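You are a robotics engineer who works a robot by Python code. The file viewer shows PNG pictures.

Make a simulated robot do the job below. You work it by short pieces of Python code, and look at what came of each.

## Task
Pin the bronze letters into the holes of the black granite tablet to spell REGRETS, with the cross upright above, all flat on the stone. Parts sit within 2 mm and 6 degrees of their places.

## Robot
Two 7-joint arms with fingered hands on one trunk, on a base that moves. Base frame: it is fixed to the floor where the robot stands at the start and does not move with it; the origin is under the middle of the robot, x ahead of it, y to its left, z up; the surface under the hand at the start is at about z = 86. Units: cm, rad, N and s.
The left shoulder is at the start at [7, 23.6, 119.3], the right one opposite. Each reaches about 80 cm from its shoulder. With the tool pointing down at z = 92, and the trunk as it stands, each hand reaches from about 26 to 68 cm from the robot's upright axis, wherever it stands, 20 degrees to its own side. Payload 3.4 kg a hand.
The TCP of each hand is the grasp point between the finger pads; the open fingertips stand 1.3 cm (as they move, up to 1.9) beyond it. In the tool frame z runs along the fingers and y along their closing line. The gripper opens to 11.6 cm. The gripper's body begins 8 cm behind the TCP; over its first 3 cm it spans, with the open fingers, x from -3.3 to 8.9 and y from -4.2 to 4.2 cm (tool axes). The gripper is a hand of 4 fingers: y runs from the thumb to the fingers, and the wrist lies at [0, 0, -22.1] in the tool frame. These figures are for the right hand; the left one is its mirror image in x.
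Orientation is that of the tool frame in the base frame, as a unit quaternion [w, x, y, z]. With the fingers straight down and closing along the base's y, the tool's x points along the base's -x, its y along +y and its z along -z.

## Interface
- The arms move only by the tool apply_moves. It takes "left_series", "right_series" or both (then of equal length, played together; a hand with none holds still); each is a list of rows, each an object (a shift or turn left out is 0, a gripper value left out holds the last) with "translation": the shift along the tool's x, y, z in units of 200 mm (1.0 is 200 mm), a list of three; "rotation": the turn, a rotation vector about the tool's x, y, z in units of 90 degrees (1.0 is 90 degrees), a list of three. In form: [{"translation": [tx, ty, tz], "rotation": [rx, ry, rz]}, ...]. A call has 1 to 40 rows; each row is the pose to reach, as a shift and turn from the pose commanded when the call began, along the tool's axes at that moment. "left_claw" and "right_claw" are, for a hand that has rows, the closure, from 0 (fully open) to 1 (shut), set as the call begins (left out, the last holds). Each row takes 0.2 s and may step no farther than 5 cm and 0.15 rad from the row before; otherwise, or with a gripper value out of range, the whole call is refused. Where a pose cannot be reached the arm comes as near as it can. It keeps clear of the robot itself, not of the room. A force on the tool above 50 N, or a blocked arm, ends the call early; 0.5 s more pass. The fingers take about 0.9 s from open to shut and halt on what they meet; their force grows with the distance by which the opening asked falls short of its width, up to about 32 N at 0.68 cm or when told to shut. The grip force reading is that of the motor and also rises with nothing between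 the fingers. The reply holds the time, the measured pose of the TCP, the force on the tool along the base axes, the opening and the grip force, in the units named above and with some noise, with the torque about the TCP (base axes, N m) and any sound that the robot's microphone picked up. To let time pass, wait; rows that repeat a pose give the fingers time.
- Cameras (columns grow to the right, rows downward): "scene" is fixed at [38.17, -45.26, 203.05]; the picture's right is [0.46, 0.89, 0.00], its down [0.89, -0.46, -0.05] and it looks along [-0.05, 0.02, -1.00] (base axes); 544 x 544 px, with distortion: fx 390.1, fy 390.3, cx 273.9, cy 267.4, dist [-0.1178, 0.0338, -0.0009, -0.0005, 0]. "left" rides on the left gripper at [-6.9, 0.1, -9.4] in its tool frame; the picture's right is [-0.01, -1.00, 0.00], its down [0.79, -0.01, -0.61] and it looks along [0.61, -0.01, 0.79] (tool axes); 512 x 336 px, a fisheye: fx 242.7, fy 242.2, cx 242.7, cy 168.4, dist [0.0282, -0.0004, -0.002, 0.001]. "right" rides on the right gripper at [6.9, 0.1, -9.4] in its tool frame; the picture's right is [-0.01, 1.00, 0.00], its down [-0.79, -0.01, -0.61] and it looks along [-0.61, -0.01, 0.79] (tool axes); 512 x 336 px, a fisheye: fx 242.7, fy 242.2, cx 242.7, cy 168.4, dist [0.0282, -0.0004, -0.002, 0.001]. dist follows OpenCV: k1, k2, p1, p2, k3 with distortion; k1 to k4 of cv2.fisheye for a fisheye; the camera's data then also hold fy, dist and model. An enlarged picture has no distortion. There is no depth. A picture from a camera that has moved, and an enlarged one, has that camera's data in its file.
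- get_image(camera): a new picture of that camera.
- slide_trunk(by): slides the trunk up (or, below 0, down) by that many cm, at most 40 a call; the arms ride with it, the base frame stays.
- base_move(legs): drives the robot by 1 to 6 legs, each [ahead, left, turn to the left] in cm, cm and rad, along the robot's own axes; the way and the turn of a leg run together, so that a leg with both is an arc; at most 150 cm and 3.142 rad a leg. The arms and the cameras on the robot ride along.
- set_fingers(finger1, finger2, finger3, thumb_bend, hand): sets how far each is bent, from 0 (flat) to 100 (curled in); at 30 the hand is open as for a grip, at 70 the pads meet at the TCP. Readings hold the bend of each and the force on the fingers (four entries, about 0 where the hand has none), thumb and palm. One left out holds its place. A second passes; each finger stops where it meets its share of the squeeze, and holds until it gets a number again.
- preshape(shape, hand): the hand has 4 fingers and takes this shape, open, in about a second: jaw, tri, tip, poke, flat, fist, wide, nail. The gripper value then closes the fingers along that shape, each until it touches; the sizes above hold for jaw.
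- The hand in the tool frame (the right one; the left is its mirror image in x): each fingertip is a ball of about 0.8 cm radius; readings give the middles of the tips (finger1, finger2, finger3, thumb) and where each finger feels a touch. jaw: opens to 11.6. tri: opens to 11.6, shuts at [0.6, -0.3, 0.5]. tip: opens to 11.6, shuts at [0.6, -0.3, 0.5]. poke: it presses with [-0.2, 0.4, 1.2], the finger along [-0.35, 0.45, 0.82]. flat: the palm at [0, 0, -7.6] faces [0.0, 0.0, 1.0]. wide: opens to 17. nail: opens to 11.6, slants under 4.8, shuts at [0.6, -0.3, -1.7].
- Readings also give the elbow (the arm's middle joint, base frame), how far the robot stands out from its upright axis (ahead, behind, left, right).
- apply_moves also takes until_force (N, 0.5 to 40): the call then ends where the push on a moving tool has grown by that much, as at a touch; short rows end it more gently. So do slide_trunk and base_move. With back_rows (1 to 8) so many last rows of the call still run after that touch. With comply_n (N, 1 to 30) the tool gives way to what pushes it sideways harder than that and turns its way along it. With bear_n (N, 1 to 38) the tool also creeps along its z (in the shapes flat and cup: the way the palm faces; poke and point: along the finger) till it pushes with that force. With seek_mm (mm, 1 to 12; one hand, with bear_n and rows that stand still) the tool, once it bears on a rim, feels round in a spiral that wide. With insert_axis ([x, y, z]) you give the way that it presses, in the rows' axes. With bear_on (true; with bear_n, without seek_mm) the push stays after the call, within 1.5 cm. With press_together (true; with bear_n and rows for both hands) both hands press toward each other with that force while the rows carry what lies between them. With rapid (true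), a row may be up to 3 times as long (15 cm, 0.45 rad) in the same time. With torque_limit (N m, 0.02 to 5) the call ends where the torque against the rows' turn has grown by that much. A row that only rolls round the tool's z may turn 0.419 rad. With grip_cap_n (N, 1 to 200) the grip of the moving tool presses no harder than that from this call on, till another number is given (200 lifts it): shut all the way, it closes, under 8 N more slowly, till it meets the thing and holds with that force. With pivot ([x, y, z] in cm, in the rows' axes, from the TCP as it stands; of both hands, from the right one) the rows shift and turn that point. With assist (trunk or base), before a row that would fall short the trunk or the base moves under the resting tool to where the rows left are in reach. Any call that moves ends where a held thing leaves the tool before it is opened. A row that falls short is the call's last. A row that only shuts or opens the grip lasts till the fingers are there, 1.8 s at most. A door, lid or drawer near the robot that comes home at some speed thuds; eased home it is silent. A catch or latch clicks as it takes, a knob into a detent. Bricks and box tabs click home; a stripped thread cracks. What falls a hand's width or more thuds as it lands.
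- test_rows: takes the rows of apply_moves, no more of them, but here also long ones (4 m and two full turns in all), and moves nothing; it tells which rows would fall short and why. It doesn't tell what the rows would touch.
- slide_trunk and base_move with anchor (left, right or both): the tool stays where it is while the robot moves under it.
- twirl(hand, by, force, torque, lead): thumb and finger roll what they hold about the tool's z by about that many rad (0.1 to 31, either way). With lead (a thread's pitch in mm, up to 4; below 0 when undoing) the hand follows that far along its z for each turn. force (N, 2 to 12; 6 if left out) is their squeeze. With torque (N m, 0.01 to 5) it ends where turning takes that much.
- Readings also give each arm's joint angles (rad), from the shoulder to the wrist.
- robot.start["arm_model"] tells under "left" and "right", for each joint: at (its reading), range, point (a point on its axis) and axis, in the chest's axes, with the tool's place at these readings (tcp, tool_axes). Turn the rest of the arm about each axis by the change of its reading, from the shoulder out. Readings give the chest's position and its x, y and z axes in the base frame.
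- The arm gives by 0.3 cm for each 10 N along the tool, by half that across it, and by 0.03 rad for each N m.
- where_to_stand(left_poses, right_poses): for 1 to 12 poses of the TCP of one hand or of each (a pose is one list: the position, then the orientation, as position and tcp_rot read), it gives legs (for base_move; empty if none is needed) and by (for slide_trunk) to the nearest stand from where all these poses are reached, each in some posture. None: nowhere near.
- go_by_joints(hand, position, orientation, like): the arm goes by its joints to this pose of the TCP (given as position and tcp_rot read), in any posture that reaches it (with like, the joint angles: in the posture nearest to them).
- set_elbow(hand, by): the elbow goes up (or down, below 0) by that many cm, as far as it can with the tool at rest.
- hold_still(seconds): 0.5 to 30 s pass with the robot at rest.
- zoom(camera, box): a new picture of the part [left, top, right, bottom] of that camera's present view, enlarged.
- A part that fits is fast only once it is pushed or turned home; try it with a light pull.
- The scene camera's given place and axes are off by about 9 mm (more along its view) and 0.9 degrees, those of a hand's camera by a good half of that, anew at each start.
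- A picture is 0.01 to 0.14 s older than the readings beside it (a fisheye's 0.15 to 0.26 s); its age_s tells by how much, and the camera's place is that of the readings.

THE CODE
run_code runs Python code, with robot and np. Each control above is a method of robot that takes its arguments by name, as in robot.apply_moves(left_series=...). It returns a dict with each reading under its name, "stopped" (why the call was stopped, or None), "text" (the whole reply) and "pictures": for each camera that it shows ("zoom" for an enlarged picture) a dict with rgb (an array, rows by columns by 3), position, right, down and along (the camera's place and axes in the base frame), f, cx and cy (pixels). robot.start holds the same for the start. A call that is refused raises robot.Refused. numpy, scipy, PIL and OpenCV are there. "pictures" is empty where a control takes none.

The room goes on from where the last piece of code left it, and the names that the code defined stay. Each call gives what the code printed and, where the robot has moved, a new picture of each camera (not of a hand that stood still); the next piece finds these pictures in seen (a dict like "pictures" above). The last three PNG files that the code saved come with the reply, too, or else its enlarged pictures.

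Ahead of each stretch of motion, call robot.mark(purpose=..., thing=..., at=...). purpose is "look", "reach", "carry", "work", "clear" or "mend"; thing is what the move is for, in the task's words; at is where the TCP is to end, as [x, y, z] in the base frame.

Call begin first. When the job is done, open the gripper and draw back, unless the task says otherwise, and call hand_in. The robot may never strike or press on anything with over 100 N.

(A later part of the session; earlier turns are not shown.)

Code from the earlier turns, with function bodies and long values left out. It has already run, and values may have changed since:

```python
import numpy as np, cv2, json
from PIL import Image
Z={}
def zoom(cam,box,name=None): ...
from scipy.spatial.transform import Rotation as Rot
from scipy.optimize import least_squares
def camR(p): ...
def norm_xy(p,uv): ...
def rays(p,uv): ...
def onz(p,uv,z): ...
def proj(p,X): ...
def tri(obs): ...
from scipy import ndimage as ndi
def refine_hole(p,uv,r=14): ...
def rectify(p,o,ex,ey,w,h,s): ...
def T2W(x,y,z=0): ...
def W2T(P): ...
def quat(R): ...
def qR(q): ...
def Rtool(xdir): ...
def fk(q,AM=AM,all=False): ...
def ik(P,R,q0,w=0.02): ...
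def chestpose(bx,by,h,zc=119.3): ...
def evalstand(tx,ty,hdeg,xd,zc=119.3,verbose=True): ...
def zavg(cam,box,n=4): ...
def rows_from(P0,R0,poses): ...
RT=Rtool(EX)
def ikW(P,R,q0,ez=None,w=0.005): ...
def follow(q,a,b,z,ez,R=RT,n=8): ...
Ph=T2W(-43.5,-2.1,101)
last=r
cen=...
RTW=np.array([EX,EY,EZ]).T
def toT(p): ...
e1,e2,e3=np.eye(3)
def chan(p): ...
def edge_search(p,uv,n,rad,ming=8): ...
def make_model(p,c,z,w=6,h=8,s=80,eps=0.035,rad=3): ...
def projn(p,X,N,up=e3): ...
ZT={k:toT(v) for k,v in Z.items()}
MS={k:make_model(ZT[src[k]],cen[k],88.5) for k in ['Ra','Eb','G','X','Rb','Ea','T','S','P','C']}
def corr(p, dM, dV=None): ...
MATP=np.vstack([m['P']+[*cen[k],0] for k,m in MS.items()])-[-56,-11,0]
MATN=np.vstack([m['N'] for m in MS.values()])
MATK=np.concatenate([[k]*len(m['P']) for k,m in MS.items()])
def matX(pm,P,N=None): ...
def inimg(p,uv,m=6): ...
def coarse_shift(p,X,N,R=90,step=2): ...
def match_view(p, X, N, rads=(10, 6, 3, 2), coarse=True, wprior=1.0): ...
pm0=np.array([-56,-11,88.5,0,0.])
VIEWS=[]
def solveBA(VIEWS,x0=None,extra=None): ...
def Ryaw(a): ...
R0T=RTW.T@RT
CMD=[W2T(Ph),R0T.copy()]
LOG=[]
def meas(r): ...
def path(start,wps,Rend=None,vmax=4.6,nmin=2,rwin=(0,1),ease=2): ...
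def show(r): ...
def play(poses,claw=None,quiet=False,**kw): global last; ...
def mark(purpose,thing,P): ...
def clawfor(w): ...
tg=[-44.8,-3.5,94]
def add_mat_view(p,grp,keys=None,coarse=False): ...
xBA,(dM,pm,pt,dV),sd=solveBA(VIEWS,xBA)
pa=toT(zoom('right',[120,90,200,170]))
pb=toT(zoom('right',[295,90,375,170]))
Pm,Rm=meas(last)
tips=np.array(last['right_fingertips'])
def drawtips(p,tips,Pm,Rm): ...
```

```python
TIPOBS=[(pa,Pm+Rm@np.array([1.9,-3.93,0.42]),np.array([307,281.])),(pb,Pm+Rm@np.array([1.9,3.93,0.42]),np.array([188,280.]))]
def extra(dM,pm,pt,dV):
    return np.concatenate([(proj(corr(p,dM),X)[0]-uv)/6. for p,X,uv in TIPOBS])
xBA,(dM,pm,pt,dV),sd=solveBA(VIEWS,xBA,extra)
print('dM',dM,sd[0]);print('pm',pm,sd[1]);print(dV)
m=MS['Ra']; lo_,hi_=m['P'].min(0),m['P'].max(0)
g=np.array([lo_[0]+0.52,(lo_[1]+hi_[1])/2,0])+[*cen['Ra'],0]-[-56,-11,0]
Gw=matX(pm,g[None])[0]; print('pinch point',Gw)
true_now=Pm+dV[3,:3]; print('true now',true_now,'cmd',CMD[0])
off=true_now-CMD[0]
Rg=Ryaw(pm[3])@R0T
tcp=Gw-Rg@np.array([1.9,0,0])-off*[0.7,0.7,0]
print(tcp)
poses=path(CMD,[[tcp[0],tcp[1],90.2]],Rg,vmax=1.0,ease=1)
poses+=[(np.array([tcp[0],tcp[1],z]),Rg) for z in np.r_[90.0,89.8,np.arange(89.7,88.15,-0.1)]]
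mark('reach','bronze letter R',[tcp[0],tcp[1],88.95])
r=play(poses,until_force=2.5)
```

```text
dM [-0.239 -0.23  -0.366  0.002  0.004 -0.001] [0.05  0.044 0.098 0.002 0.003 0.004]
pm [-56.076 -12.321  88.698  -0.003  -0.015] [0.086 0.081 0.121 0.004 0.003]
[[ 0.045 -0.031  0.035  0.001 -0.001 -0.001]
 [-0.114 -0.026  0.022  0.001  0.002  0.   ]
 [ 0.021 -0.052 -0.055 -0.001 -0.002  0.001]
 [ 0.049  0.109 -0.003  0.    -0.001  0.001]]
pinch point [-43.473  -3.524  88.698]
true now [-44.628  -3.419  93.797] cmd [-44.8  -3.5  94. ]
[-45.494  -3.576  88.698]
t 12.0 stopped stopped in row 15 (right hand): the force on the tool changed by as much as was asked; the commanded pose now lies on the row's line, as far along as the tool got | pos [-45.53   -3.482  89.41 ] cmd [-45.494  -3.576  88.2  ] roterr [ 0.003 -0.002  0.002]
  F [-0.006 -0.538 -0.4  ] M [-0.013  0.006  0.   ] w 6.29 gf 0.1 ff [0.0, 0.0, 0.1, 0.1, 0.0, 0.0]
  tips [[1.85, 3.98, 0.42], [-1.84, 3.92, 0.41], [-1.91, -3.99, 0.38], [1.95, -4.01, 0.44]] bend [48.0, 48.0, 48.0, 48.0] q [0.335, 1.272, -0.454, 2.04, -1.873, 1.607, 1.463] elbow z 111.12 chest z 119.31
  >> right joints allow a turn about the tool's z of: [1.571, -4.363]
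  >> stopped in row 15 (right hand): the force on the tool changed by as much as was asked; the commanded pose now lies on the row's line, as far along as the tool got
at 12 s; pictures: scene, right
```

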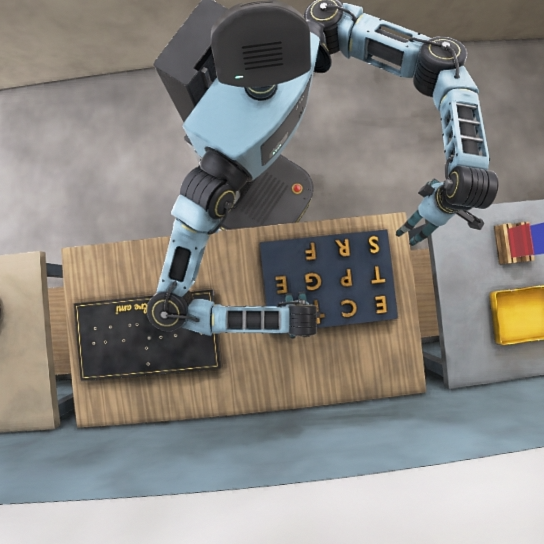

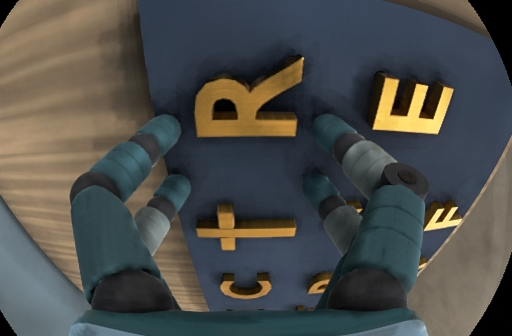

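```python
print([round(p[0][2],2) for p in poses])
Pm,Rm=meas(last)
Z['r5a']=zoom('right',[180,30,320,170]); Z['r5b']=zoom('right',[170,30,470,330])
add_mat_view(toT(Z['r5a']),4); add_mat_view(toT(Z['r5b']),4)
xBA,(dM,pm,pt,dV),sd=solveBA(VIEWS,xBA,extra)
print('dM',dM,sd[0]);print('pm',pm,sd[1]);print(dV)
Gw=matX(pm,g[None])[0]; print('pinch point in tool',(Rot.from_rotvec(dV[4,3:]).as_matrix()@Rm).T@(Gw-Pm-dV[4,:3]))
pa2=zoom('right',[140,80,230,170]); pb2=zoom('right',[265,45,365,145])
Image.fromarray(np.hstack([Z['r5a']['rgb'],pb2['rgb']])).save('a.png');Image.fromarray(pa2['rgb']).save('b.png')
```

```text
[np.float64(93.52), np.float64(92.58), np.float64(91.62), np.float64(90.68), np.float64(90.2), np.float64(90.0), np.float64(89.8), np.float64(89.7), np.float64(89.6), np.float64(89.5), np.float64(89.4), np.float64(89.3), np.float64(89.2), np.float64(89.1), np.float64(89.0), np.float64(88.9), np.float64(88.8), np.float64(88.7), np.float64(88.6), np.float64(88.5), np.float64(88.4), np.float64(88.3), np.float64(88.2)]
view 217 0.21 [ 0.09   0.06  -0.087  0.001 -0.003 -0.002 -0.005]
view 931 0.23 [ 0.102  0.051 -0.069  0.002 -0.001 -0.    -0.001]
dM [-0.245 -0.23  -0.369  0.002  0.005 -0.001] [0.049 0.043 0.097 0.001 0.003 0.004]
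pm [-56.078 -12.356  88.75   -0.002  -0.016] [0.077 0.074 0.109 0.004 0.002]
[[ 0.044 -0.031  0.039  0.001 -0.001 -0.001]
 [-0.131 -0.026  0.02   0.001  0.002  0.   ]
 [-0.009 -0.073 -0.037 -0.001 -0.002  0.001]
 [ 0.017  0.082  0.028  0.    -0.001  0.001]
 [ 0.08   0.048 -0.05  -0.    -0.001 -0.001]]
pinch point in tool [1.952 0.121 0.616]
at 12 s; pictures: a.png, b.png
```

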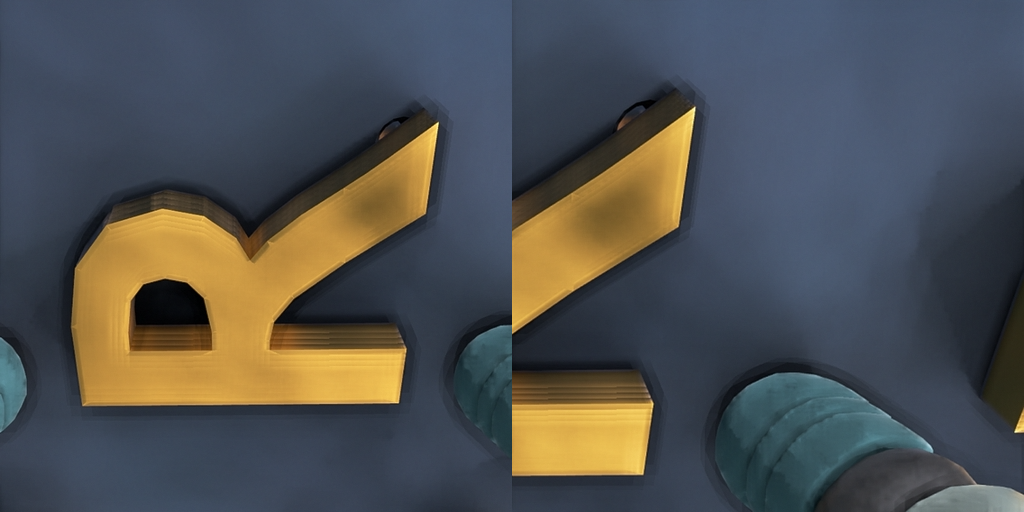

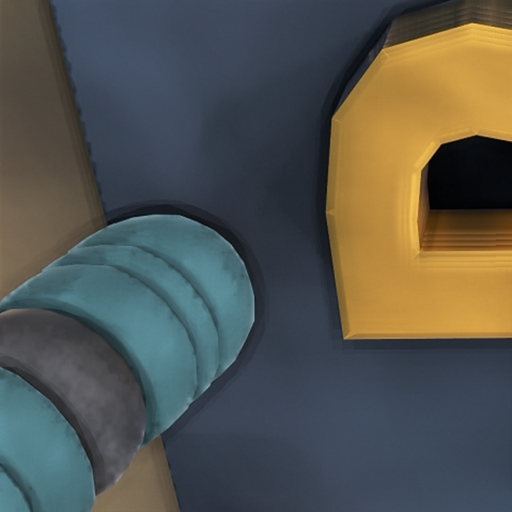

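```python
p=corr(toT(Z['r5a']),dM,dV[4])
print(p['position'],p['f'])
prof=Z['r5a']['rgb'][305:420,300:380].astype(float).mean(1)
for i,v in enumerate(prof):
    if i<52 or i>94: print(305+i,v.round(0),end='; ')
top=onz(p,(340,349.5),pm[2])[0]
for z in np.arange(0.6,1.01,0.1): print('\n',round(z,1),proj(p,top-[0,0,z]),end='')
pp=corr(toT(zoom('right',[275,45,315,85])),dM,dV[4])
Image.fromarray(pp['rgb']).save('a.png')
```

```text
[-38.237  -3.404  98.875] 768.5
305 [34. 40. 50.]; 306 [34. 40. 50.]; 307 [34. 40. 51.]; 308 [34. 41. 51.]; 309 [34. 40. 50.]; 310 [33. 39. 49.]; 311 [32. 38. 48.]; 312 [31. 37. 47.]; 313 [30. 35. 44.]; 314 [27. 32. 41.]; 315 [24. 28. 37.]; 316 [21. 25. 33.]; 317 [19. 23. 30.]; 318 [18. 21. 27.]; 319 [16. 19. 25.]; 320 [15. 19. 24.]; 321 [14. 17. 22.]; 322 [15. 16. 22.]; 323 [31. 30. 33.]; 324 [41. 37. 35.]; 325 [42. 35. 25.]; 326 [48. 38. 23.]; 327 [56. 44. 25.]; 328 [64. 51. 29.]; 329 [71. 56. 32.]; 330 [81. 63. 37.]; 331 [91. 72. 44.]; 332 [89. 70. 43.]; 333 [75. 58. 31.]; 334 [78. 61. 34.]; 335 [86. 67. 39.]; 336 [93. 73. 43.]; 337 [100.  79.  49.]; 338 [85. 66. 38.]; 339 [76. 59. 31.]; 340 [83. 65. 37.]; 341 [90. 70. 40.]; 342 [99. 77. 47.]; 343 [98. 77. 47.]; 344 [80. 60. 31.]; 345 [83. 63. 34.]; 346 [95. 73. 40.]; 347 [105.  78.  38.]; 348 [114.  80.  28.]; 349 [179. 138.  68.]; 350 [217. 170.  87.]; 351 [209. 159.  71.]; 352 [210. 159.  69.]; 353 [214. 164.  69.]; 354 [228. 179.  79.]; 355 [243. 196.  90.]; 356 [239. 192.  85.]; 400 [217. 166.  74.]; 401 [207. 157.  75.]; 402 [211. 167.  99.]; 403 [176. 145. 102.]; 404 [63. 50. 35.]; 405 [38. 38. 41.]; 406 [40. 45. 54.]; 407 [39. 45. 55.]; 408 [39. 45. 56.]; 409 [39. 45. 56.]; 410 [39. 45. 56.]; 411 [39. 46. 56.]; 412 [39. 46. 56.]; 413 [39. 46. 57.]; 414 [44. 51. 62.]; 415 [47. 55. 67.];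 416 [46. 54. 66.]; 417 [46. 54. 66.]; 418 [47. 55. 68.]; 419 [49. 57. 71.]; 
 0.6 [[335.245 331.753]]
 0.7 [[334.49  328.937]]
 0.8 [[333.746 326.16 ]]
 0.9 [[333.013 323.421]]
 1.0 [[332.289 320.719]]
at 12 s; pictures: a.png
```

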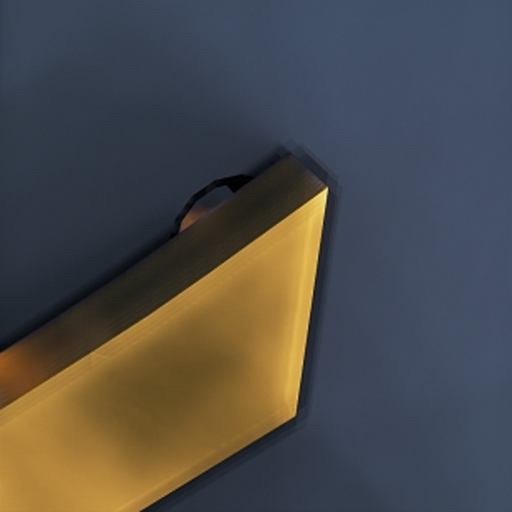

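```python
CMD[0]=np.array([-45.494,-3.576,89.36])
tg=CMD[0]+[0.04,-0.1,-0.27]
mark('reach','bronze letter R',tg)
r=play([(CMD[0]+(tg-CMD[0])*0.6,Rg),(tg,Rg)])
Z['r6a']=zoom('right',[180,30,320,170])
r=robot.set_fingers(finger1=58,thumb_bend=58,hand='right'); last=r; show(r)
Z['r7a']=zoom('right',[180,30,320,170])
Image.fromarray(np.hstack([Z['r6a']['rgb'],Z['r7a']['rgb']])).save('a.png')
```

```text
t 12.7 stopped None | pos [-45.487  -3.594  89.22 ] cmd [-45.454  -3.676  89.09 ] roterr [ 0.002 -0.001 -0.001]
  F [-0.246  1.191  6.1  ] M [-0.104 -0.008  0.02 ] w 6.27 gf 0.0 ff [2.9, 1.8, 0.6, 0.0, 1.1, 0.0]
  tips [[1.92, 3.9, 0.43], [-1.84, 3.92, 0.41], [-1.91, -3.99, 0.38], [1.95, -4.01, 0.44]] bend [49.0, 48.0, 48.0, 48.0] q [0.328, 1.278, -0.452, 2.046, -1.871, 1.6, 1.464] elbow z 111.71 chest z 119.32
  >> right_touch: [[1.79, 4.37, 1.36], [-1.81, 4.36, 1.28], [-1.83, -4.42, 1.34], [1.86, -4.33, 1.32]]
  >> right joints allow a turn about the tool's z of: [1.571, -4.363]
t 14.0 stopped None | pos [-45.358  -3.791  89.39 ] cmd [-45.454  -3.676  89.09 ] roterr [ 0.007 -0.005 -0.002]
  F [-0.442 -1.351  8.2  ] M [ 0.071 -0.155 -0.07 ] w 6.03 gf 4.3 ff [3.2, 0.0, 0.0, 0.1, 5.4, 0.0]
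  tips [[1.99, 4.18, 0.52], [-1.84, 3.92, 0.41], [-1.91, -3.99, 0.38], [1.8, -3.24, 0.46]] bend [47.0, 48.0, 48.0, 53.0] q [0.332, 1.276, -0.456, 2.047, -1.874, 1.607, 1.468] elbow z 111.47 chest z 119.23
  >> right_touch: [[1.63, 4.64, 1.34], -, -, [1.56, -3.76, 1.45]]
at 14 s; pictures: scene, a.png
```

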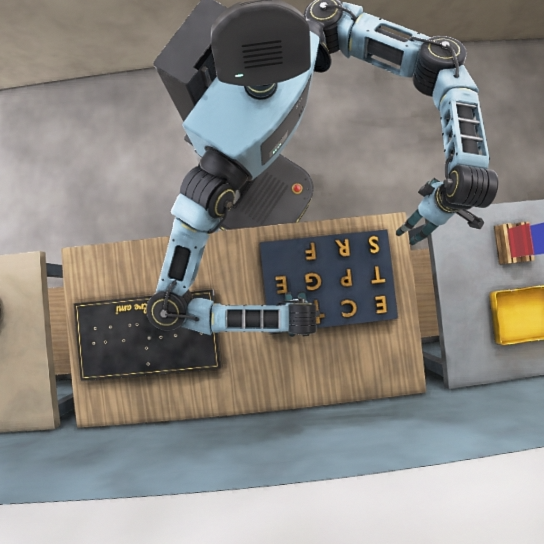

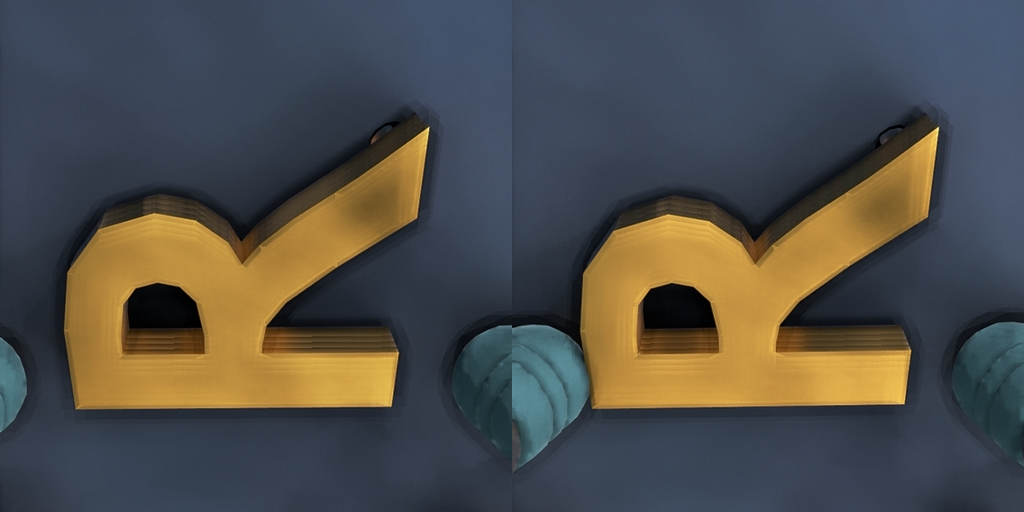

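```python
tg=CMD[0]+[0,0.05,0.33]
mark('reach','bronze letter R',tg)
r=play([(tg,Rg),(tg,Rg)])
Z['r8a']=zoom('right',[170,25,330,185])
```

```text
t 15.0 stopped stopped in row 2 (right hand): the held thing left the tool; the commanded pose is now the measured one | pos [-45.324  -3.821  89.54 ] cmd [-45.454  -3.626  89.42 ] roterr [ 0.007 -0.005 -0.002]
  F [ 0.481 -0.135  0.4  ] M [-0.009 -0.004 -0.01 ] w 5.98 gf 0.3 ff [0.5, 0.1, 0.0, 0.0, 0.0, 0.0]
  tips [[1.92, 3.77, 0.62], [-1.84, 3.92, 0.41], [-1.91, -3.99, 0.38], [1.77, -3.66, 0.58]] bend [50.0, 48.0, 48.0, 53.0] q [0.332, 1.279, -0.452, 2.053, -1.869, 1.609, 1.473] elbow z 111.58 chest z 119.25
  >> right_touch: [[1.55, 4.08, 1.5], -, -, -]
  >> right joints allow a turn about the tool's z of: [1.745, -4.363]
  >> stopped in row 2 (right hand): the held thing left the tool; the commanded pose is now the measured one
at 15 s; pictures: scene, 091_zoom.png
```

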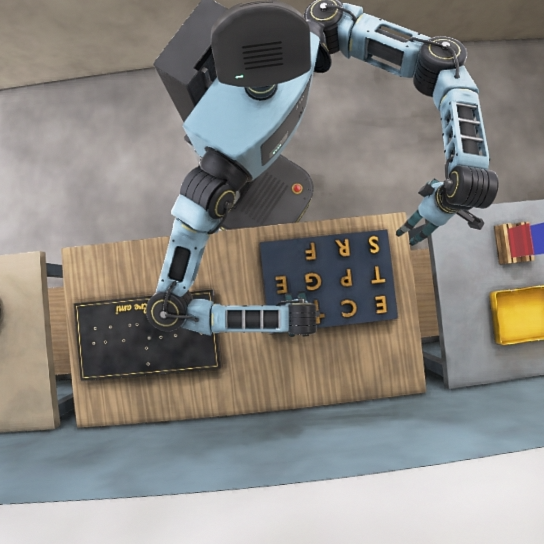

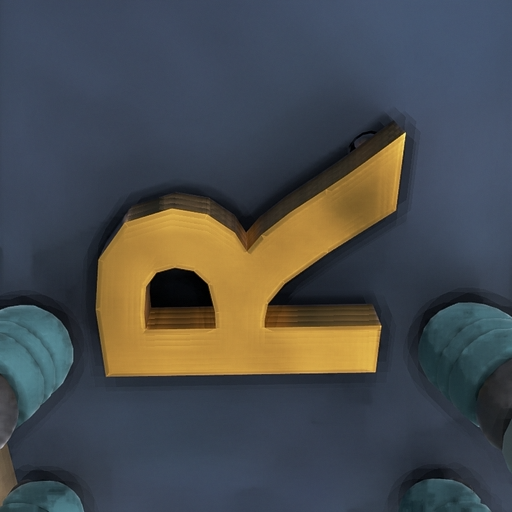

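```python
mm=[];mt=[]
for rr,pp_ in ((robot.start,robot.start['pictures']['right']),(LOG[0][2],Z['r4a']),(LOG[1][2],Z['r5a']),(LOG[2][2],Z['r6a']),(LOG[3][2],Z['r8a'])):
    Rw=qR(rr['right_tcp_rot']); mm.append(Rw.T@camR(pp_)); mt.append(Rw.T@(pp_['position']-np.array(rr['right_position'])))
MR=Rot.from_matrix(np.array(mm)).mean().as_matrix(); MT=np.mean(mt,0); print(MR.T,MT,np.std(mt,0))
def intool(p):
    q=dict(p); q['position']=MT.copy(); q['right'],q['down'],q['along']=MR.T
    return corr(q,dM)
def toolpose(p):   # tool pose in table frame from a picture's camera data
    q=toT(p); R=camR(q)@MR.T
    return q['position']-R@MT,R
RLT=R0T.T   # letter axes in the tool frame when the hand is square
def fit_letter(p,M,t0,R0,rads=(14,7,3,2),coarse=False,bias=None,draw=None):
    q=intool(p); chan(q); P,N=M['P'],M['N']; t=np.array(t0,float); R=R0.copy(); b=0. if bias is None else bias
    if coarse:
        uv,n=projn(q,P@R.T+t,N@R.T,R[:,2]); im=ndi.gaussian_filter(q['rgb'][...,0].astype(float),2); gy,gx=np.gradient(im); h,w=im.shape
        D=np.arange(-70,71,2); best=(-1e9,)
        for dx in D:
            u=np.clip((uv[:,0]+dx).astype(int),0,w-1)[None]; v=np.clip((uv[None,:,1]+D[:,None]).astype(int),0,h-1)
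            s=-(gx[v,u]*n[:,0]+gy[v,u]*n[:,1]).sum(1); k=np.argmax(s)
            if s[k]>best[0]: best=(s[k],dx,D[k])
        c=proj(q,t)[0]+best[1:]; d=rays(q,c)[0]; t=q['position']+d*(t[2]-q['position'][2])/d[2]
    for rad in rads:
        uv,n=projn(q,P@R.T+t,N@R.T,R[:,2]); E,ok=edge_search(q,uv,n,rad); ok&=inimg(q,uv)
        def f(a):
            Ra=Rot.from_rotvec(a[3:6]).as_matrix()@R
            return np.r_[((proj(q,(P[ok]+(a[6] if bias is None else bias)*N[ok])@Ra.T+t+a[:3])-E[ok])*n[ok]).sum(1),a[6]*10,a[3:5]*(60 if rad>5 else 1)]
        s=least_squares(f,np.r_[np.zeros(6),b],loss='cauchy',f_scale=max(0.5,rad/5),x_scale=[.1,.1,.1,.01,.01,.01,.02])
        t=t+s.x[:3]; R=Rot.from_rotvec(s.x[3:6]).as_matrix()@R; b=s.x[6] if bias is None else bias
    res=s.fun[:ok.sum()]
    out=dict(t=t,R=R,b=b,n=int(ok.sum()),rms=np.median(np.abs(res))*1.48,good=float((np.abs(res)<1).mean()),q=q,E=E[ok],ok=ok,res=res)
    if draw:
        im=q['rgb'].copy()
        for u in proj(q,P@R.T+t): cv2.circle(im,(int(round(u[0])),int(round(u[1]))),1,(255,0,0),-1)
        out['im']=im
    return out
def rep(name,F,Rref=None):
    print(name,'t',F['t'],'rot(letter axes, deg)',np.degrees(Rot.from_matrix((RLT if Rref is None else Rref).T@F['R']).as_rotvec()),'b %.3f n %d rms %.2f good %.2f'%(F['b'],F['n'],F['rms'],F['good']))
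SC=1+pm[4]
def centred(m):
    c=(m['P'].min(0)+m['P'].max(0))/2; return dict(P=(m['P']-c)*SC,N=m['N'],c=c)
ML={k:centred(m) for k,m in MS.items()}
FF={}
for n_ in ('r4a','r5a','r6a','r7a','r8a'):
    Pt,Rt=toolpose(Z[n_]); c=matX(pm,(ML['Ra']['c']+[*cen['Ra'],0]-[-56,-11,0])[None])[0]
    FF[n_]=fit_letter(Z[n_],ML['Ra'],Rt.T@(c-Pt),RLT,coarse=True); rep(n_,FF[n_]); print('    world',Pt+Rt@FF[n_]['t'],Pt,np.degrees(Rot.from_matrix(Rt@FF[n_]['R']).as_rotvec()))
```

```text
[[-0.009  1.    -0.002]
 [-0.794 -0.008 -0.608]
 [-0.608 -0.004  0.794]] [ 6.903  0.065 -9.447] [0.056 0.08  0.065]
r4a t [2.567 0.143 5.057] rot(letter axes, deg) [-0.356  0.229  0.144] b -0.005 n 217 rms 0.20 good 1.00
    world [-42.139  -3.641  88.738] [-44.714  -3.508  93.792] [-0.143  0.137 -0.065]
r5a t [3.415 0.016 0.512] rot(letter axes, deg) [-0.257  0.226  0.139] b -0.005 n 217 rms 0.20 good 1.00
    world [-42.204  -3.609  88.807] [-45.62   -3.586  89.316] [-0.113  0.17   0.001]
r6a t [ 3.364 -0.09   0.503] rot(letter axes, deg) [-0.311  0.124  0.157] b -0.004 n 217 rms 0.21 good 1.00
    world [-42.059  -3.538  88.769] [-45.423  -3.619  89.271] [-0.217  0.113 -0.011]
r7a t [ 3.316 -0.069  0.636] rot(letter axes, deg) [-0.559  0.414  0.714] b -0.005 n 212 rms 0.21 good 1.00
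    world [-42.139  -3.653  88.877] [-45.459  -3.708  89.492] [-0.186  0.071  0.4  ]
r8a t [ 3.341 -0.023  0.679] rot(letter axes, deg) [-0.482  0.317  0.754] b -0.005 n 217 rms 0.15 good 1.00
    world [-41.965  -3.683  88.846] [-45.311  -3.691  89.498] [-0.177 -0.146  0.441]
at 15 s; pictures: none, as the robot has not moved
```

```python
Pt,Rt=toolpose(Z['r8a']); CMD[0],CMD[1]=Pt.copy(),Rt.copy()
tg=CMD[0]+[0,0,-0.15]
Rg=Ryaw(0.003)@R0T
mark('reach','bronze letter R',tg)
r=play([(tg,Rg),(tg,Rg)],claw=clawfor(5.9))
Z['r9a']=zoom('right',[180,30,320,170]); F=FF['r9a']=fit_letter(Z['r9a'],ML['Ra'],FF['r8a']['t'],RLT,coarse=True); rep('r9a',F)
if abs(F['t'][2]-0.53)<0.09 and abs(F['t'][1])<0.15:
    r=play([(tg,Rg)]*4,claw=clawfor(4.0),grip_cap_n=16)
    Z['r10a']=zoom('right',[170,25,330,185]); F=FF['r10a']=fit_letter(Z['r10a'],ML['Ra'],F['t'],RLT,coarse=True); rep('r10a',F)
```

```text
t 15.8 stopped None | pos [-45.49  -3.67  89.4 ] cmd [-45.311  -3.691  89.348] roterr [0.004 0.002 0.004]
  F [-0.123  0.596  1.5  ] M [-0.062 -0.035 -0.03 ] w 5.87 gf 0.0 ff [1.4, 0.1, 0.0, 0.0, 0.0, 0.1]
  tips [[1.99, 3.73, 0.49], [-1.88, 3.79, 0.35], [-1.9, -3.8, 0.39], [1.85, -3.68, 0.42]] bend [50.0, 50.0, 49.0, 50.0] q [0.325, 1.285, -0.45, 2.051, -1.868, 1.593, 1.461] elbow z 111.6 chest z 119.25
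  >> right_touch: [[2.12, 4.08, 1.34], -, -, -]
  >> right joints allow a turn about the tool's z of: [1.571, -4.363]
r9a t [ 3.371 -0.007  0.54 ] rot(letter axes, deg) [-0.433  0.011  0.367] b -0.005 n 217 rms 0.20 good 1.00
t 18.1 stopped None | pos [-45.469  -3.641  89.43 ] cmd [-45.311  -3.691  89.348] roterr [ 0.004 -0.001  0.004]
  F [-0.075  1.579  3.6  ] M [-0.047 -0.072  0.02 ] w 4.01 gf 1.2 ff [4.7, 0.0, 0.1, 0.0, 4.3, 0.0]
  tips [[1.88, 3.02, 0.46], [-1.89, 2.35, 0.42], [-1.94, -2.49, 0.34], [1.83, -3.02, 0.54]] bend [55.0, 59.0, 58.0, 55.0] q [0.326, 1.285, -0.45, 2.051, -1.868, 1.597, 1.459] elbow z 111.6 chest z 119.25
  >> right_touch: [[1.96, 2.83, 0.89], -, -, [1.99, -2.48, 0.54]]
  >> right joints allow a turn about the tool's z of: [1.571, -4.363]
r10a t [3.345 0.013 0.572] rot(letter axes, deg) [-0.428 -0.035  0.213] b -0.005 n 199 rms 0.18 good 1.00
at 18 s; pictures: scene, right, 094_zoom.png, 096_zoom.png
```

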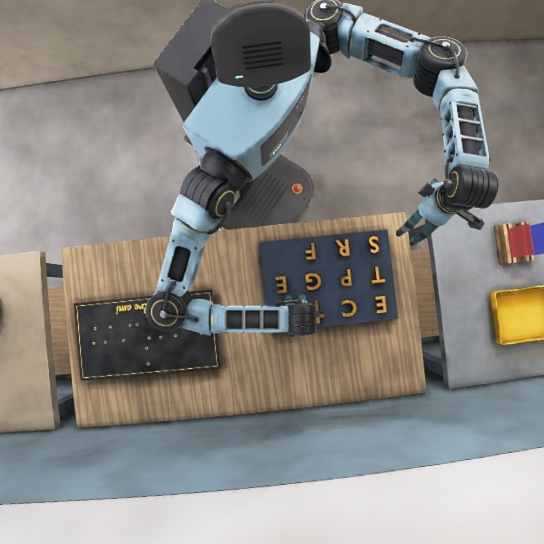

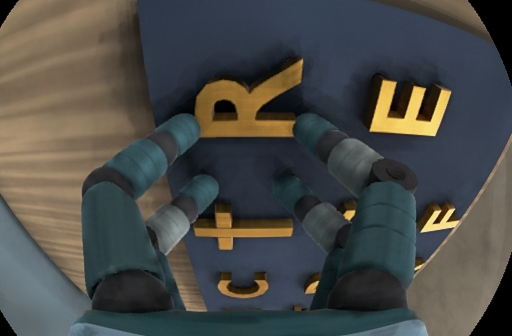

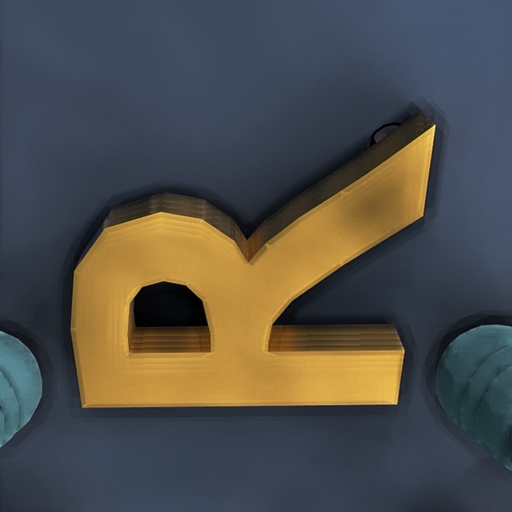

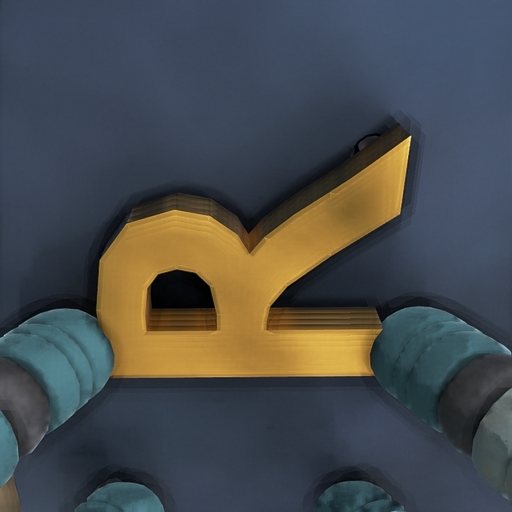

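```python
r=play([(tg,Rg)]*3,claw=clawfor(3.0),grip_cap_n=16)
Z['r11a']=zoom('right',[170,25,330,185]); F=FF['r11a']=fit_letter(Z['r11a'],ML['Ra'],F['t'],RLT,coarse=True); rep('r11a',F)
```

```text
t 19.0 stopped None | pos [-45.467  -3.619  89.4  ] cmd [-45.311  -3.691  89.348] roterr [0.002 0.003 0.004]
  F [-0.3    2.993  3.1  ] M [-0.082 -0.064  0.04 ] w 3.47 gf 16.0 ff [16.1, 0.0, 0.0, 0.0, 17.1, 0.0]
  tips [[1.95, 2.89, 0.33], [-1.87, 0.51, -0.21], [-1.89, -0.68, -0.18], [1.8, -2.8, 0.37]] bend [55.0, 72.0, 72.0, 55.0] q [0.326, 1.283, -0.45, 2.049, -1.866, 1.595, 1.457] elbow z 111.6 chest z 119.25
  >> right_touch: [[1.9, 2.53, 0.61], -, -, [1.8, -2.28, 0.43]]
  >> right joints allow a turn about the tool's z of: [1.571, -4.363]
r11a t [3.345 0.05  0.533] rot(letter axes, deg) [-0.217 -0.049  0.199] b -0.005 n 196 rms 0.18 good 1.00
at 19 s; pictures: scene, right, 099_zoom.png
```

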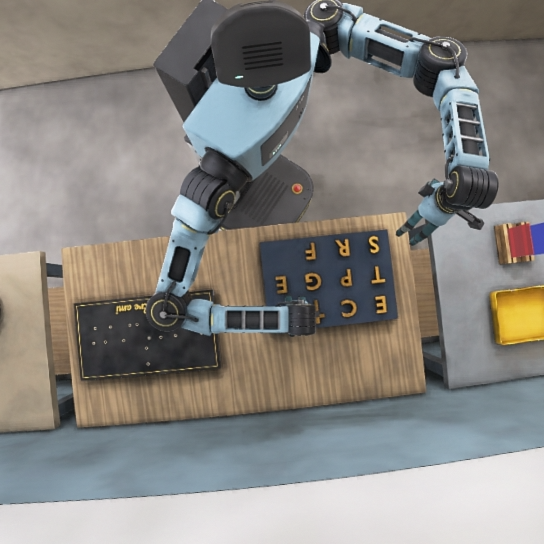

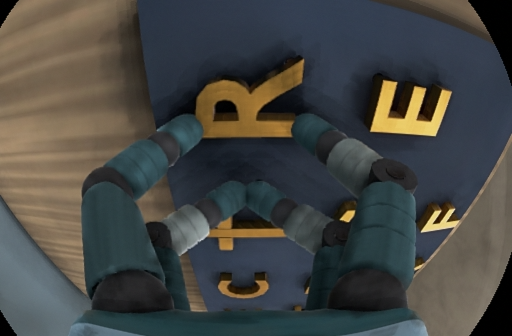

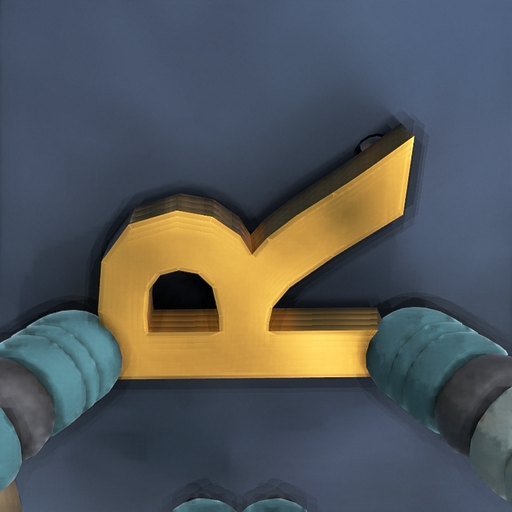

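```python
mark('carry','bronze letter R',tg+[0,0,0.55])
r=play([(tg+[0,0,d],Rg) for d in (0.15,0.35,0.55)])
Z['r12a']=zoom('right',[170,25,330,185]); F=FF['r12a']=fit_letter(Z['r12a'],ML['Ra'],F['t'],RLT,coarse=True); rep('r12a',F)
```

```text
t 20.2 stopped None | pos [-45.464  -3.489  89.89 ] cmd [-45.311  -3.691  89.898] roterr [0.004 0.002 0.004]
  F [-0.504  4.63   2.9  ] M [-0.054 -0.053  0.04 ] w 3.24 gf 12.2 ff [14.9, 0.0, 0.1, 0.0, 12.9, 0.1]
  tips [[1.89, 2.43, 0.3], [-1.89, 0.68, -0.01], [-1.91, -0.7, -0.09], [1.83, -2.59, 0.36]] bend [60.0, 72.0, 72.0, 56.0] q [0.335, 1.288, -0.443, 2.056, -1.857, 1.609, 1.459] elbow z 111.91 chest z 119.25
  >> right_touch: [[1.73, 2.5, 1.04], -, -, [1.89, -2.14, 0.4]]
  >> right joints allow a turn about the tool's z of: [1.571, -4.363]
r12a t [3.357 0.296 0.774] rot(letter axes, deg) [ 8.093 -0.026  0.411] b -0.005 n 182 rms 0.19 good 1.00
at 20 s; pictures: scene, right, 102_zoom.png
```

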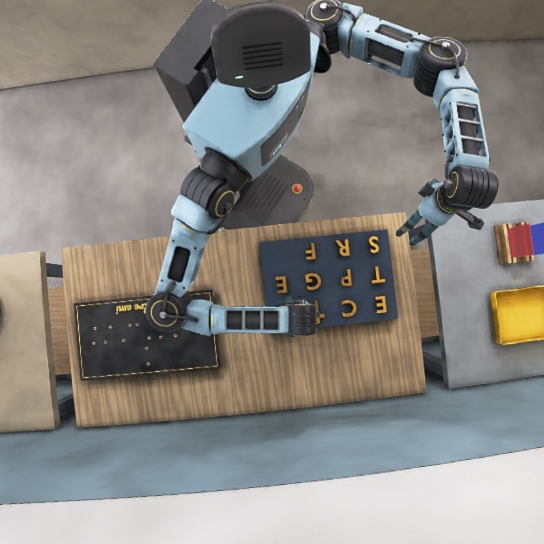

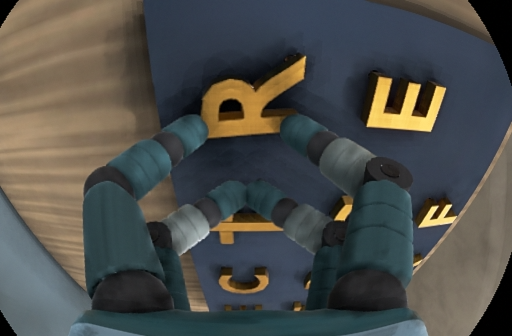

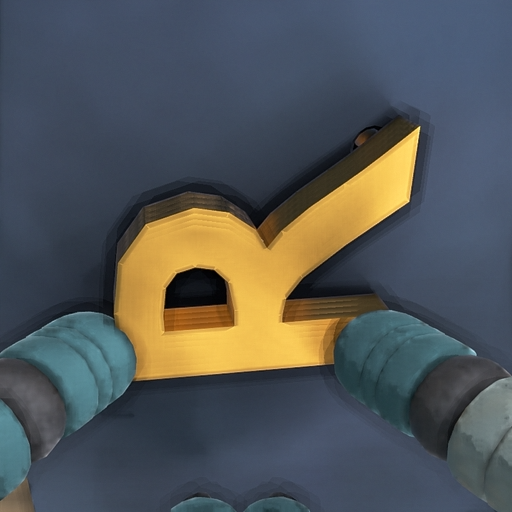

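```python
mark('mend','bronze letter R',tg+[0,0,0.15])
r=play([(tg+[0,0.03,d],Rg) for d in (0.35,0.17)])
Z['r13a']=zoom('right',[170,25,330,185]); F=fit_letter(Z['r13a'],ML['Ra'],F['t'],F['R'],coarse=True); rep('r13a',F)
r=play([(tg+[0,0.05,0.17],Rg)]*3,claw=clawfor(5.8),grip_cap_n=6)
Z['r14a']=zoom('right',[170,25,330,185]); F=FF['r14a']=fit_letter(Z['r14a'],ML['Ra'],FF['r11a']['t'],RLT,coarse=True); rep('r14a',F)
```

```text
t 21.0 stopped None | pos [-45.447  -3.504  89.87 ] cmd [-45.311  -3.661  89.518] roterr [0.004 0.002 0.004]
  F [-2.183  3.98  11.6  ] M [-0.21  -0.178  0.06 ] w 3.26 gf 12.1 ff [16.0, 0.0, 0.0, 0.0, 12.8, 0.0]
  tips [[1.93, 2.36, 0.3], [-1.83, 0.8, -0.11], [-1.89, -0.92, 0.07], [1.83, -2.59, 0.36]] bend [60.0, 71.0, 71.0, 56.0] q [0.333, 1.288, -0.443, 2.051, -1.857, 1.607, 1.457] elbow z 111.91 chest z 119.32
  >> right_touch: [[1.78, 2.4, 1.11], -, -, [1.76, -2.2, 0.37]]
  >> right joints allow a turn about the tool's z of: [1.571, -4.363]
r13a t [3.353 0.286 0.78 ] rot(letter axes, deg) [ 8.062 -0.069  0.413] b -0.005 n 182 rms 0.20 good 1.00
t 23.4 stopped None | pos [-45.494  -3.576  89.48 ] cmd [-45.311  -3.641  89.518] roterr [0.003 0.005 0.001]
  F [ 0.602  0.662 -0.3  ] M [0.   0.   0.02] w 5.81 gf 0.1 ff [0.0, 0.0, 0.0, 0.0, 0.0, 0.0]
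  tips [[1.93, 3.69, 0.54], [-1.85, 3.69, 0.55], [-1.82, -3.65, 0.51], [1.88, -3.68, 0.37]] bend [50.0, 50.0, 50.0, 50.0] q [0.326, 1.286, -0.449, 2.051, -1.864, 1.595, 1.459] elbow z 111.88 chest z 119.31
  >> right joints allow a turn about the tool's z of: [1.571, -4.363]
r14a t [3.442 0.005 0.664] rot(letter axes, deg) [-0.384 -0.071 -0.298] b -0.005 n 217 rms 0.18 good 1.00
at 23 s; pictures: scene, right, 105_zoom.png, 107_zoom.png
```

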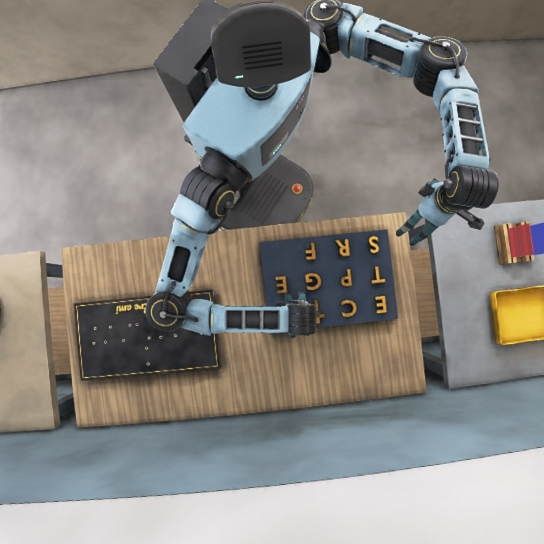

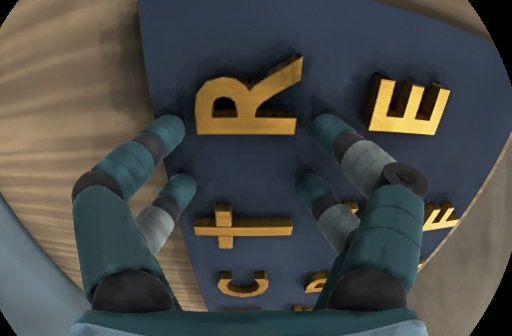

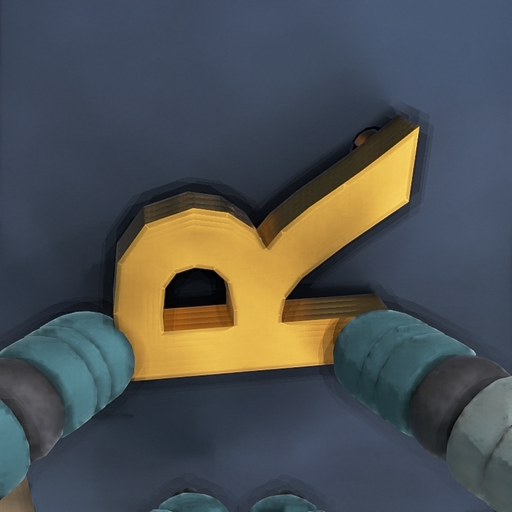

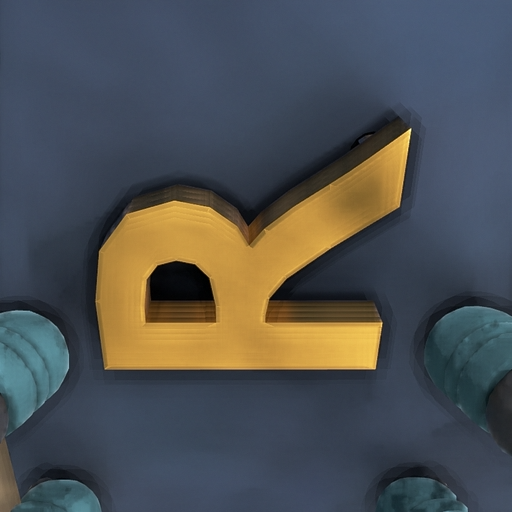

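```python
tg=CMD[0]+[0.13,0.04,-0.19]
mark('mend','bronze letter R',tg)
r=play([(tg,Rg)]*2,quiet=True)
r=play([(tg,Rg)]*4,claw=clawfor(3.95),grip_cap_n=8)
Z['r15a']=zoom('right',[170,25,330,185]); F=FF['r15a']=fit_letter(Z['r15a'],ML['Ra'],F['t'],RLT,coarse=True); rep('r15a',F)
```

```text
t 26.2 stopped None | pos [-45.328  -3.672  89.32 ] cmd [-45.181  -3.601  89.328] roterr [0.001 0.002 0.001]
  F [0.142 1.02  3.3  ] M [-0.06  -0.066 -0.01 ] w 4.07 gf 5.1 ff [5.9, 0.1, 0.0, 0.0, 3.4, 0.0]
  tips [[1.89, 2.92, 0.52], [-1.87, 2.54, 0.49], [-1.81, -2.53, 0.42], [1.84, -2.87, 0.51]] bend [55.0, 58.0, 58.0, 55.0] q [0.325, 1.286, -0.45, 2.049, -1.864, 1.593, 1.457] elbow z 111.88 chest z 119.31
  >> right_touch: [[2.01, 2.75, 0.85], -, -, [1.92, -2.4, 0.55]]
  >> right joints allow a turn about the tool's z of: [1.571, -4.363]
r15a t [3.376 0.06  0.565] rot(letter axes, deg) [-0.393 -0.005 -0.211] b -0.005 n 200 rms 0.20 good 1.00
at 26 s; pictures: scene, right, 111_zoom.png
```

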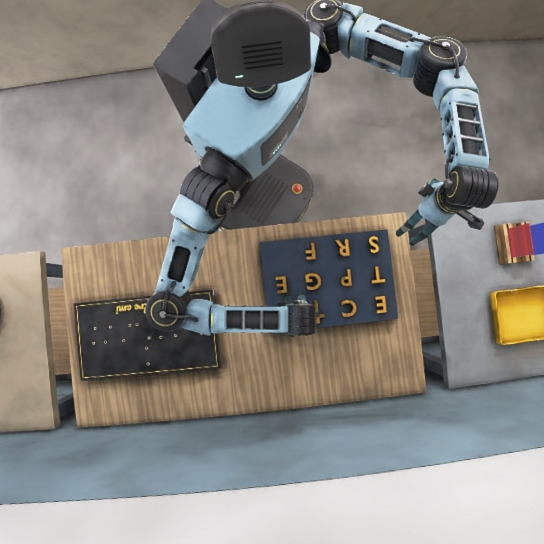

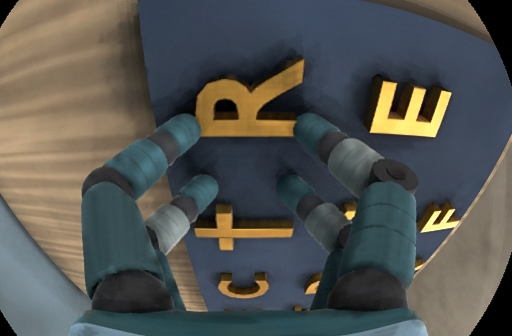

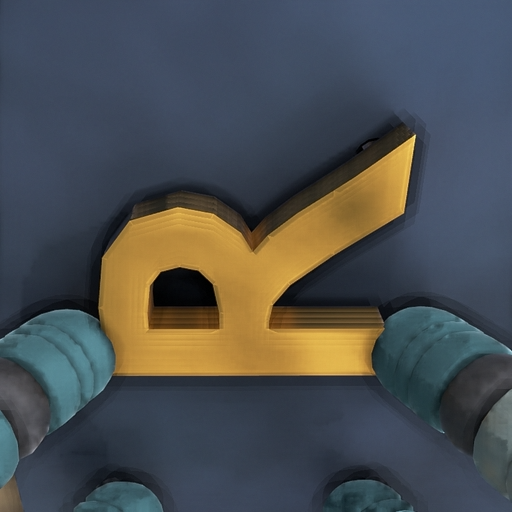

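```python
mark('carry','bronze letter R',tg+[0,0,0.6])
r=play([(tg+[0,0,d],Rg) for d in (0.2,0.4,0.6)])
Z['r16a']=zoom('right',[170,25,330,185]); F=FF['r16a']=fit_letter(Z['r16a'],ML['Ra'],F['t'],RLT,coarse=True); rep('r16a',F)
```

```text
t 27.4 stopped None | pos [-45.243  -3.671  90.01 ] cmd [-45.181  -3.601  89.928] roterr [0.003 0.005 0.001]
  F [-0.553  0.322 -1.5  ] M [ 0.015  0.017 -0.01 ] w 3.74 gf 3.3 ff [4.8, 0.1, 0.0, 0.0, 5.2, 0.0]
  tips [[1.89, 2.92, 0.52], [-1.93, 2.26, 0.42], [-1.96, -2.13, 0.43], [1.84, -2.87, 0.51]] bend [55.0, 61.0, 62.0, 56.0] q [0.325, 1.304, -0.438, 2.059, -1.847, 1.595, 1.459] elbow z 112.1 chest z 119.31
  >> right_touch: [[1.83, 2.49, 0.57], -, -, [1.77, -2.26, 0.65]]
  >> right joints allow a turn about the tool's z of: [1.571, -4.363]
r16a t [3.363 0.089 0.85 ] rot(letter axes, deg) [-0.248  7.507 -0.195] b -0.005 n 201 rms 0.18 good 1.00
at 27 s; pictures: scene, right, 114_zoom.png
```

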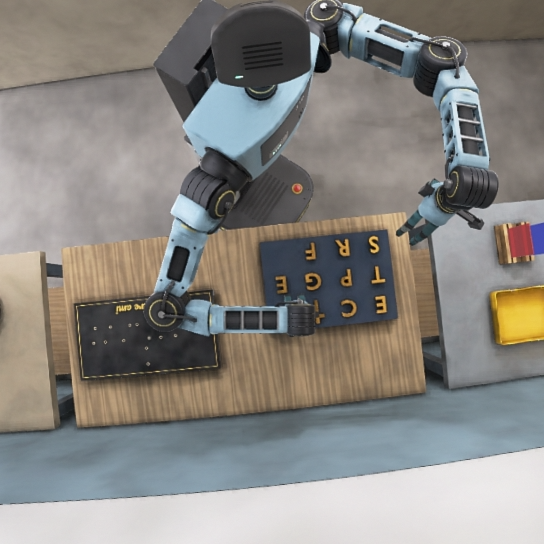

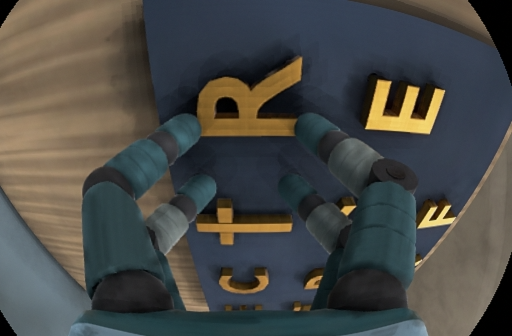

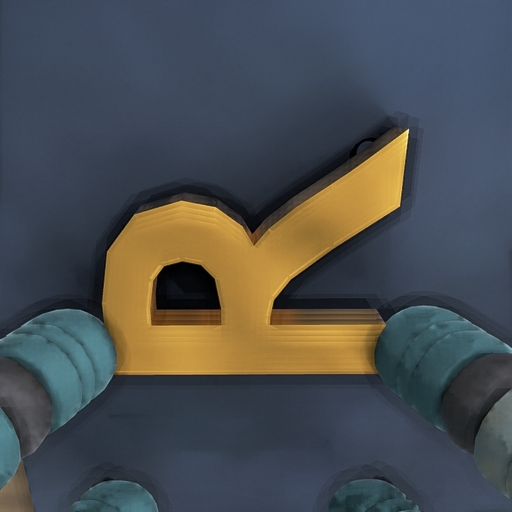

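```python
r=robot.hold_still(seconds=1.0); show(r)
Z['r17a']=zoom('right',[170,25,330,185]); F=fit_letter(Z['r17a'],ML['Ra'],F['t'],F['R']); rep('r17a',F)
def maskof(k,s=100):
    m=MS[k]; im=np.zeros((8*s,6*s),np.uint8)
    polys=[np.round(((a-ML[k]['c'][:2])*SC*[1,-1]+[3,4])*s).astype(np.int32) for a in m['polys']]
    cv2.fillPoly(im,polys,1); return im
for k in ML:
    im=maskof(k); yy,xx=np.nonzero(im); ML[k]['com']=np.array([xx.mean()/100-3,4-yy.mean()/100]); ML[k]['mask']=im
    print(k,'area',im.sum()/1e4,'com',ML[k]['com'],'size',(ML[k]['P'].max(0)-ML[k]['P'].min(0))[:2])
a=zoom('right',[270,40,320,90]); b=zoom('scene',[385,190,455,260]); c=zoom('right',[150,95,230,215])
```

```text
t 28.4 stopped None | pos [-45.237  -3.659  90.02 ] cmd [-45.181  -3.601  89.928] roterr [0.003 0.005 0.001]
  F [ 0.138 -0.912 -0.6  ] M [0.002 0.022 0.   ] w 3.75 gf 2.9 ff [6.3, 0.1, 0.0, 0.1, 6.5, 0.1]
  tips [[1.89, 2.92, 0.52], [-1.9, 1.82, 0.21], [-1.95, -1.74, 0.2], [1.82, -2.8, 0.32]] bend [55.0, 64.0, 65.0, 56.0] q [0.326, 1.302, -0.438, 2.059, -1.847, 1.597, 1.459] elbow z 112.1 chest z 119.31
  >> right_touch: [[1.8, 2.5, 0.63], -, -, [1.84, -2.23, 0.52]]
r17a t [3.352 0.106 0.859] rot(letter axes, deg) [-0.098  8.484 -0.147] b -0.005 n 198 rms 0.16 good 1.00
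Ra area 9.7519 com [-0.464  0.054] size [3.781 4.769]
Eb area 8.5626 com [-0.252  0.006] size [2.877 4.766]
G area 9.9788 com [ 0.105 -0.12 ] size [4.344 4.854]
X area 9.5215 com [-0.015  0.416] size [4.24  6.789]
Rb area 9.4384 com [-0.463  0.055] size [3.755 4.744]
Ea area 8.6312 com [-0.255 -0.008] size [2.866 4.766]
T area 6.5158 com [-0.004  0.742] size [4.003 4.749]
S area 7.0527 com [-0.013 -0.043] size [2.746 4.825]
P area 7.8013 com [-0.357  0.46 ] size [3.06  4.745]
C area 8.1994 com [-0.165 -0.018] size [4.29  4.853]
at 28 s; pictures: scene, 118_zoom.png, 119_zoom.png, 120_zoom.png
```

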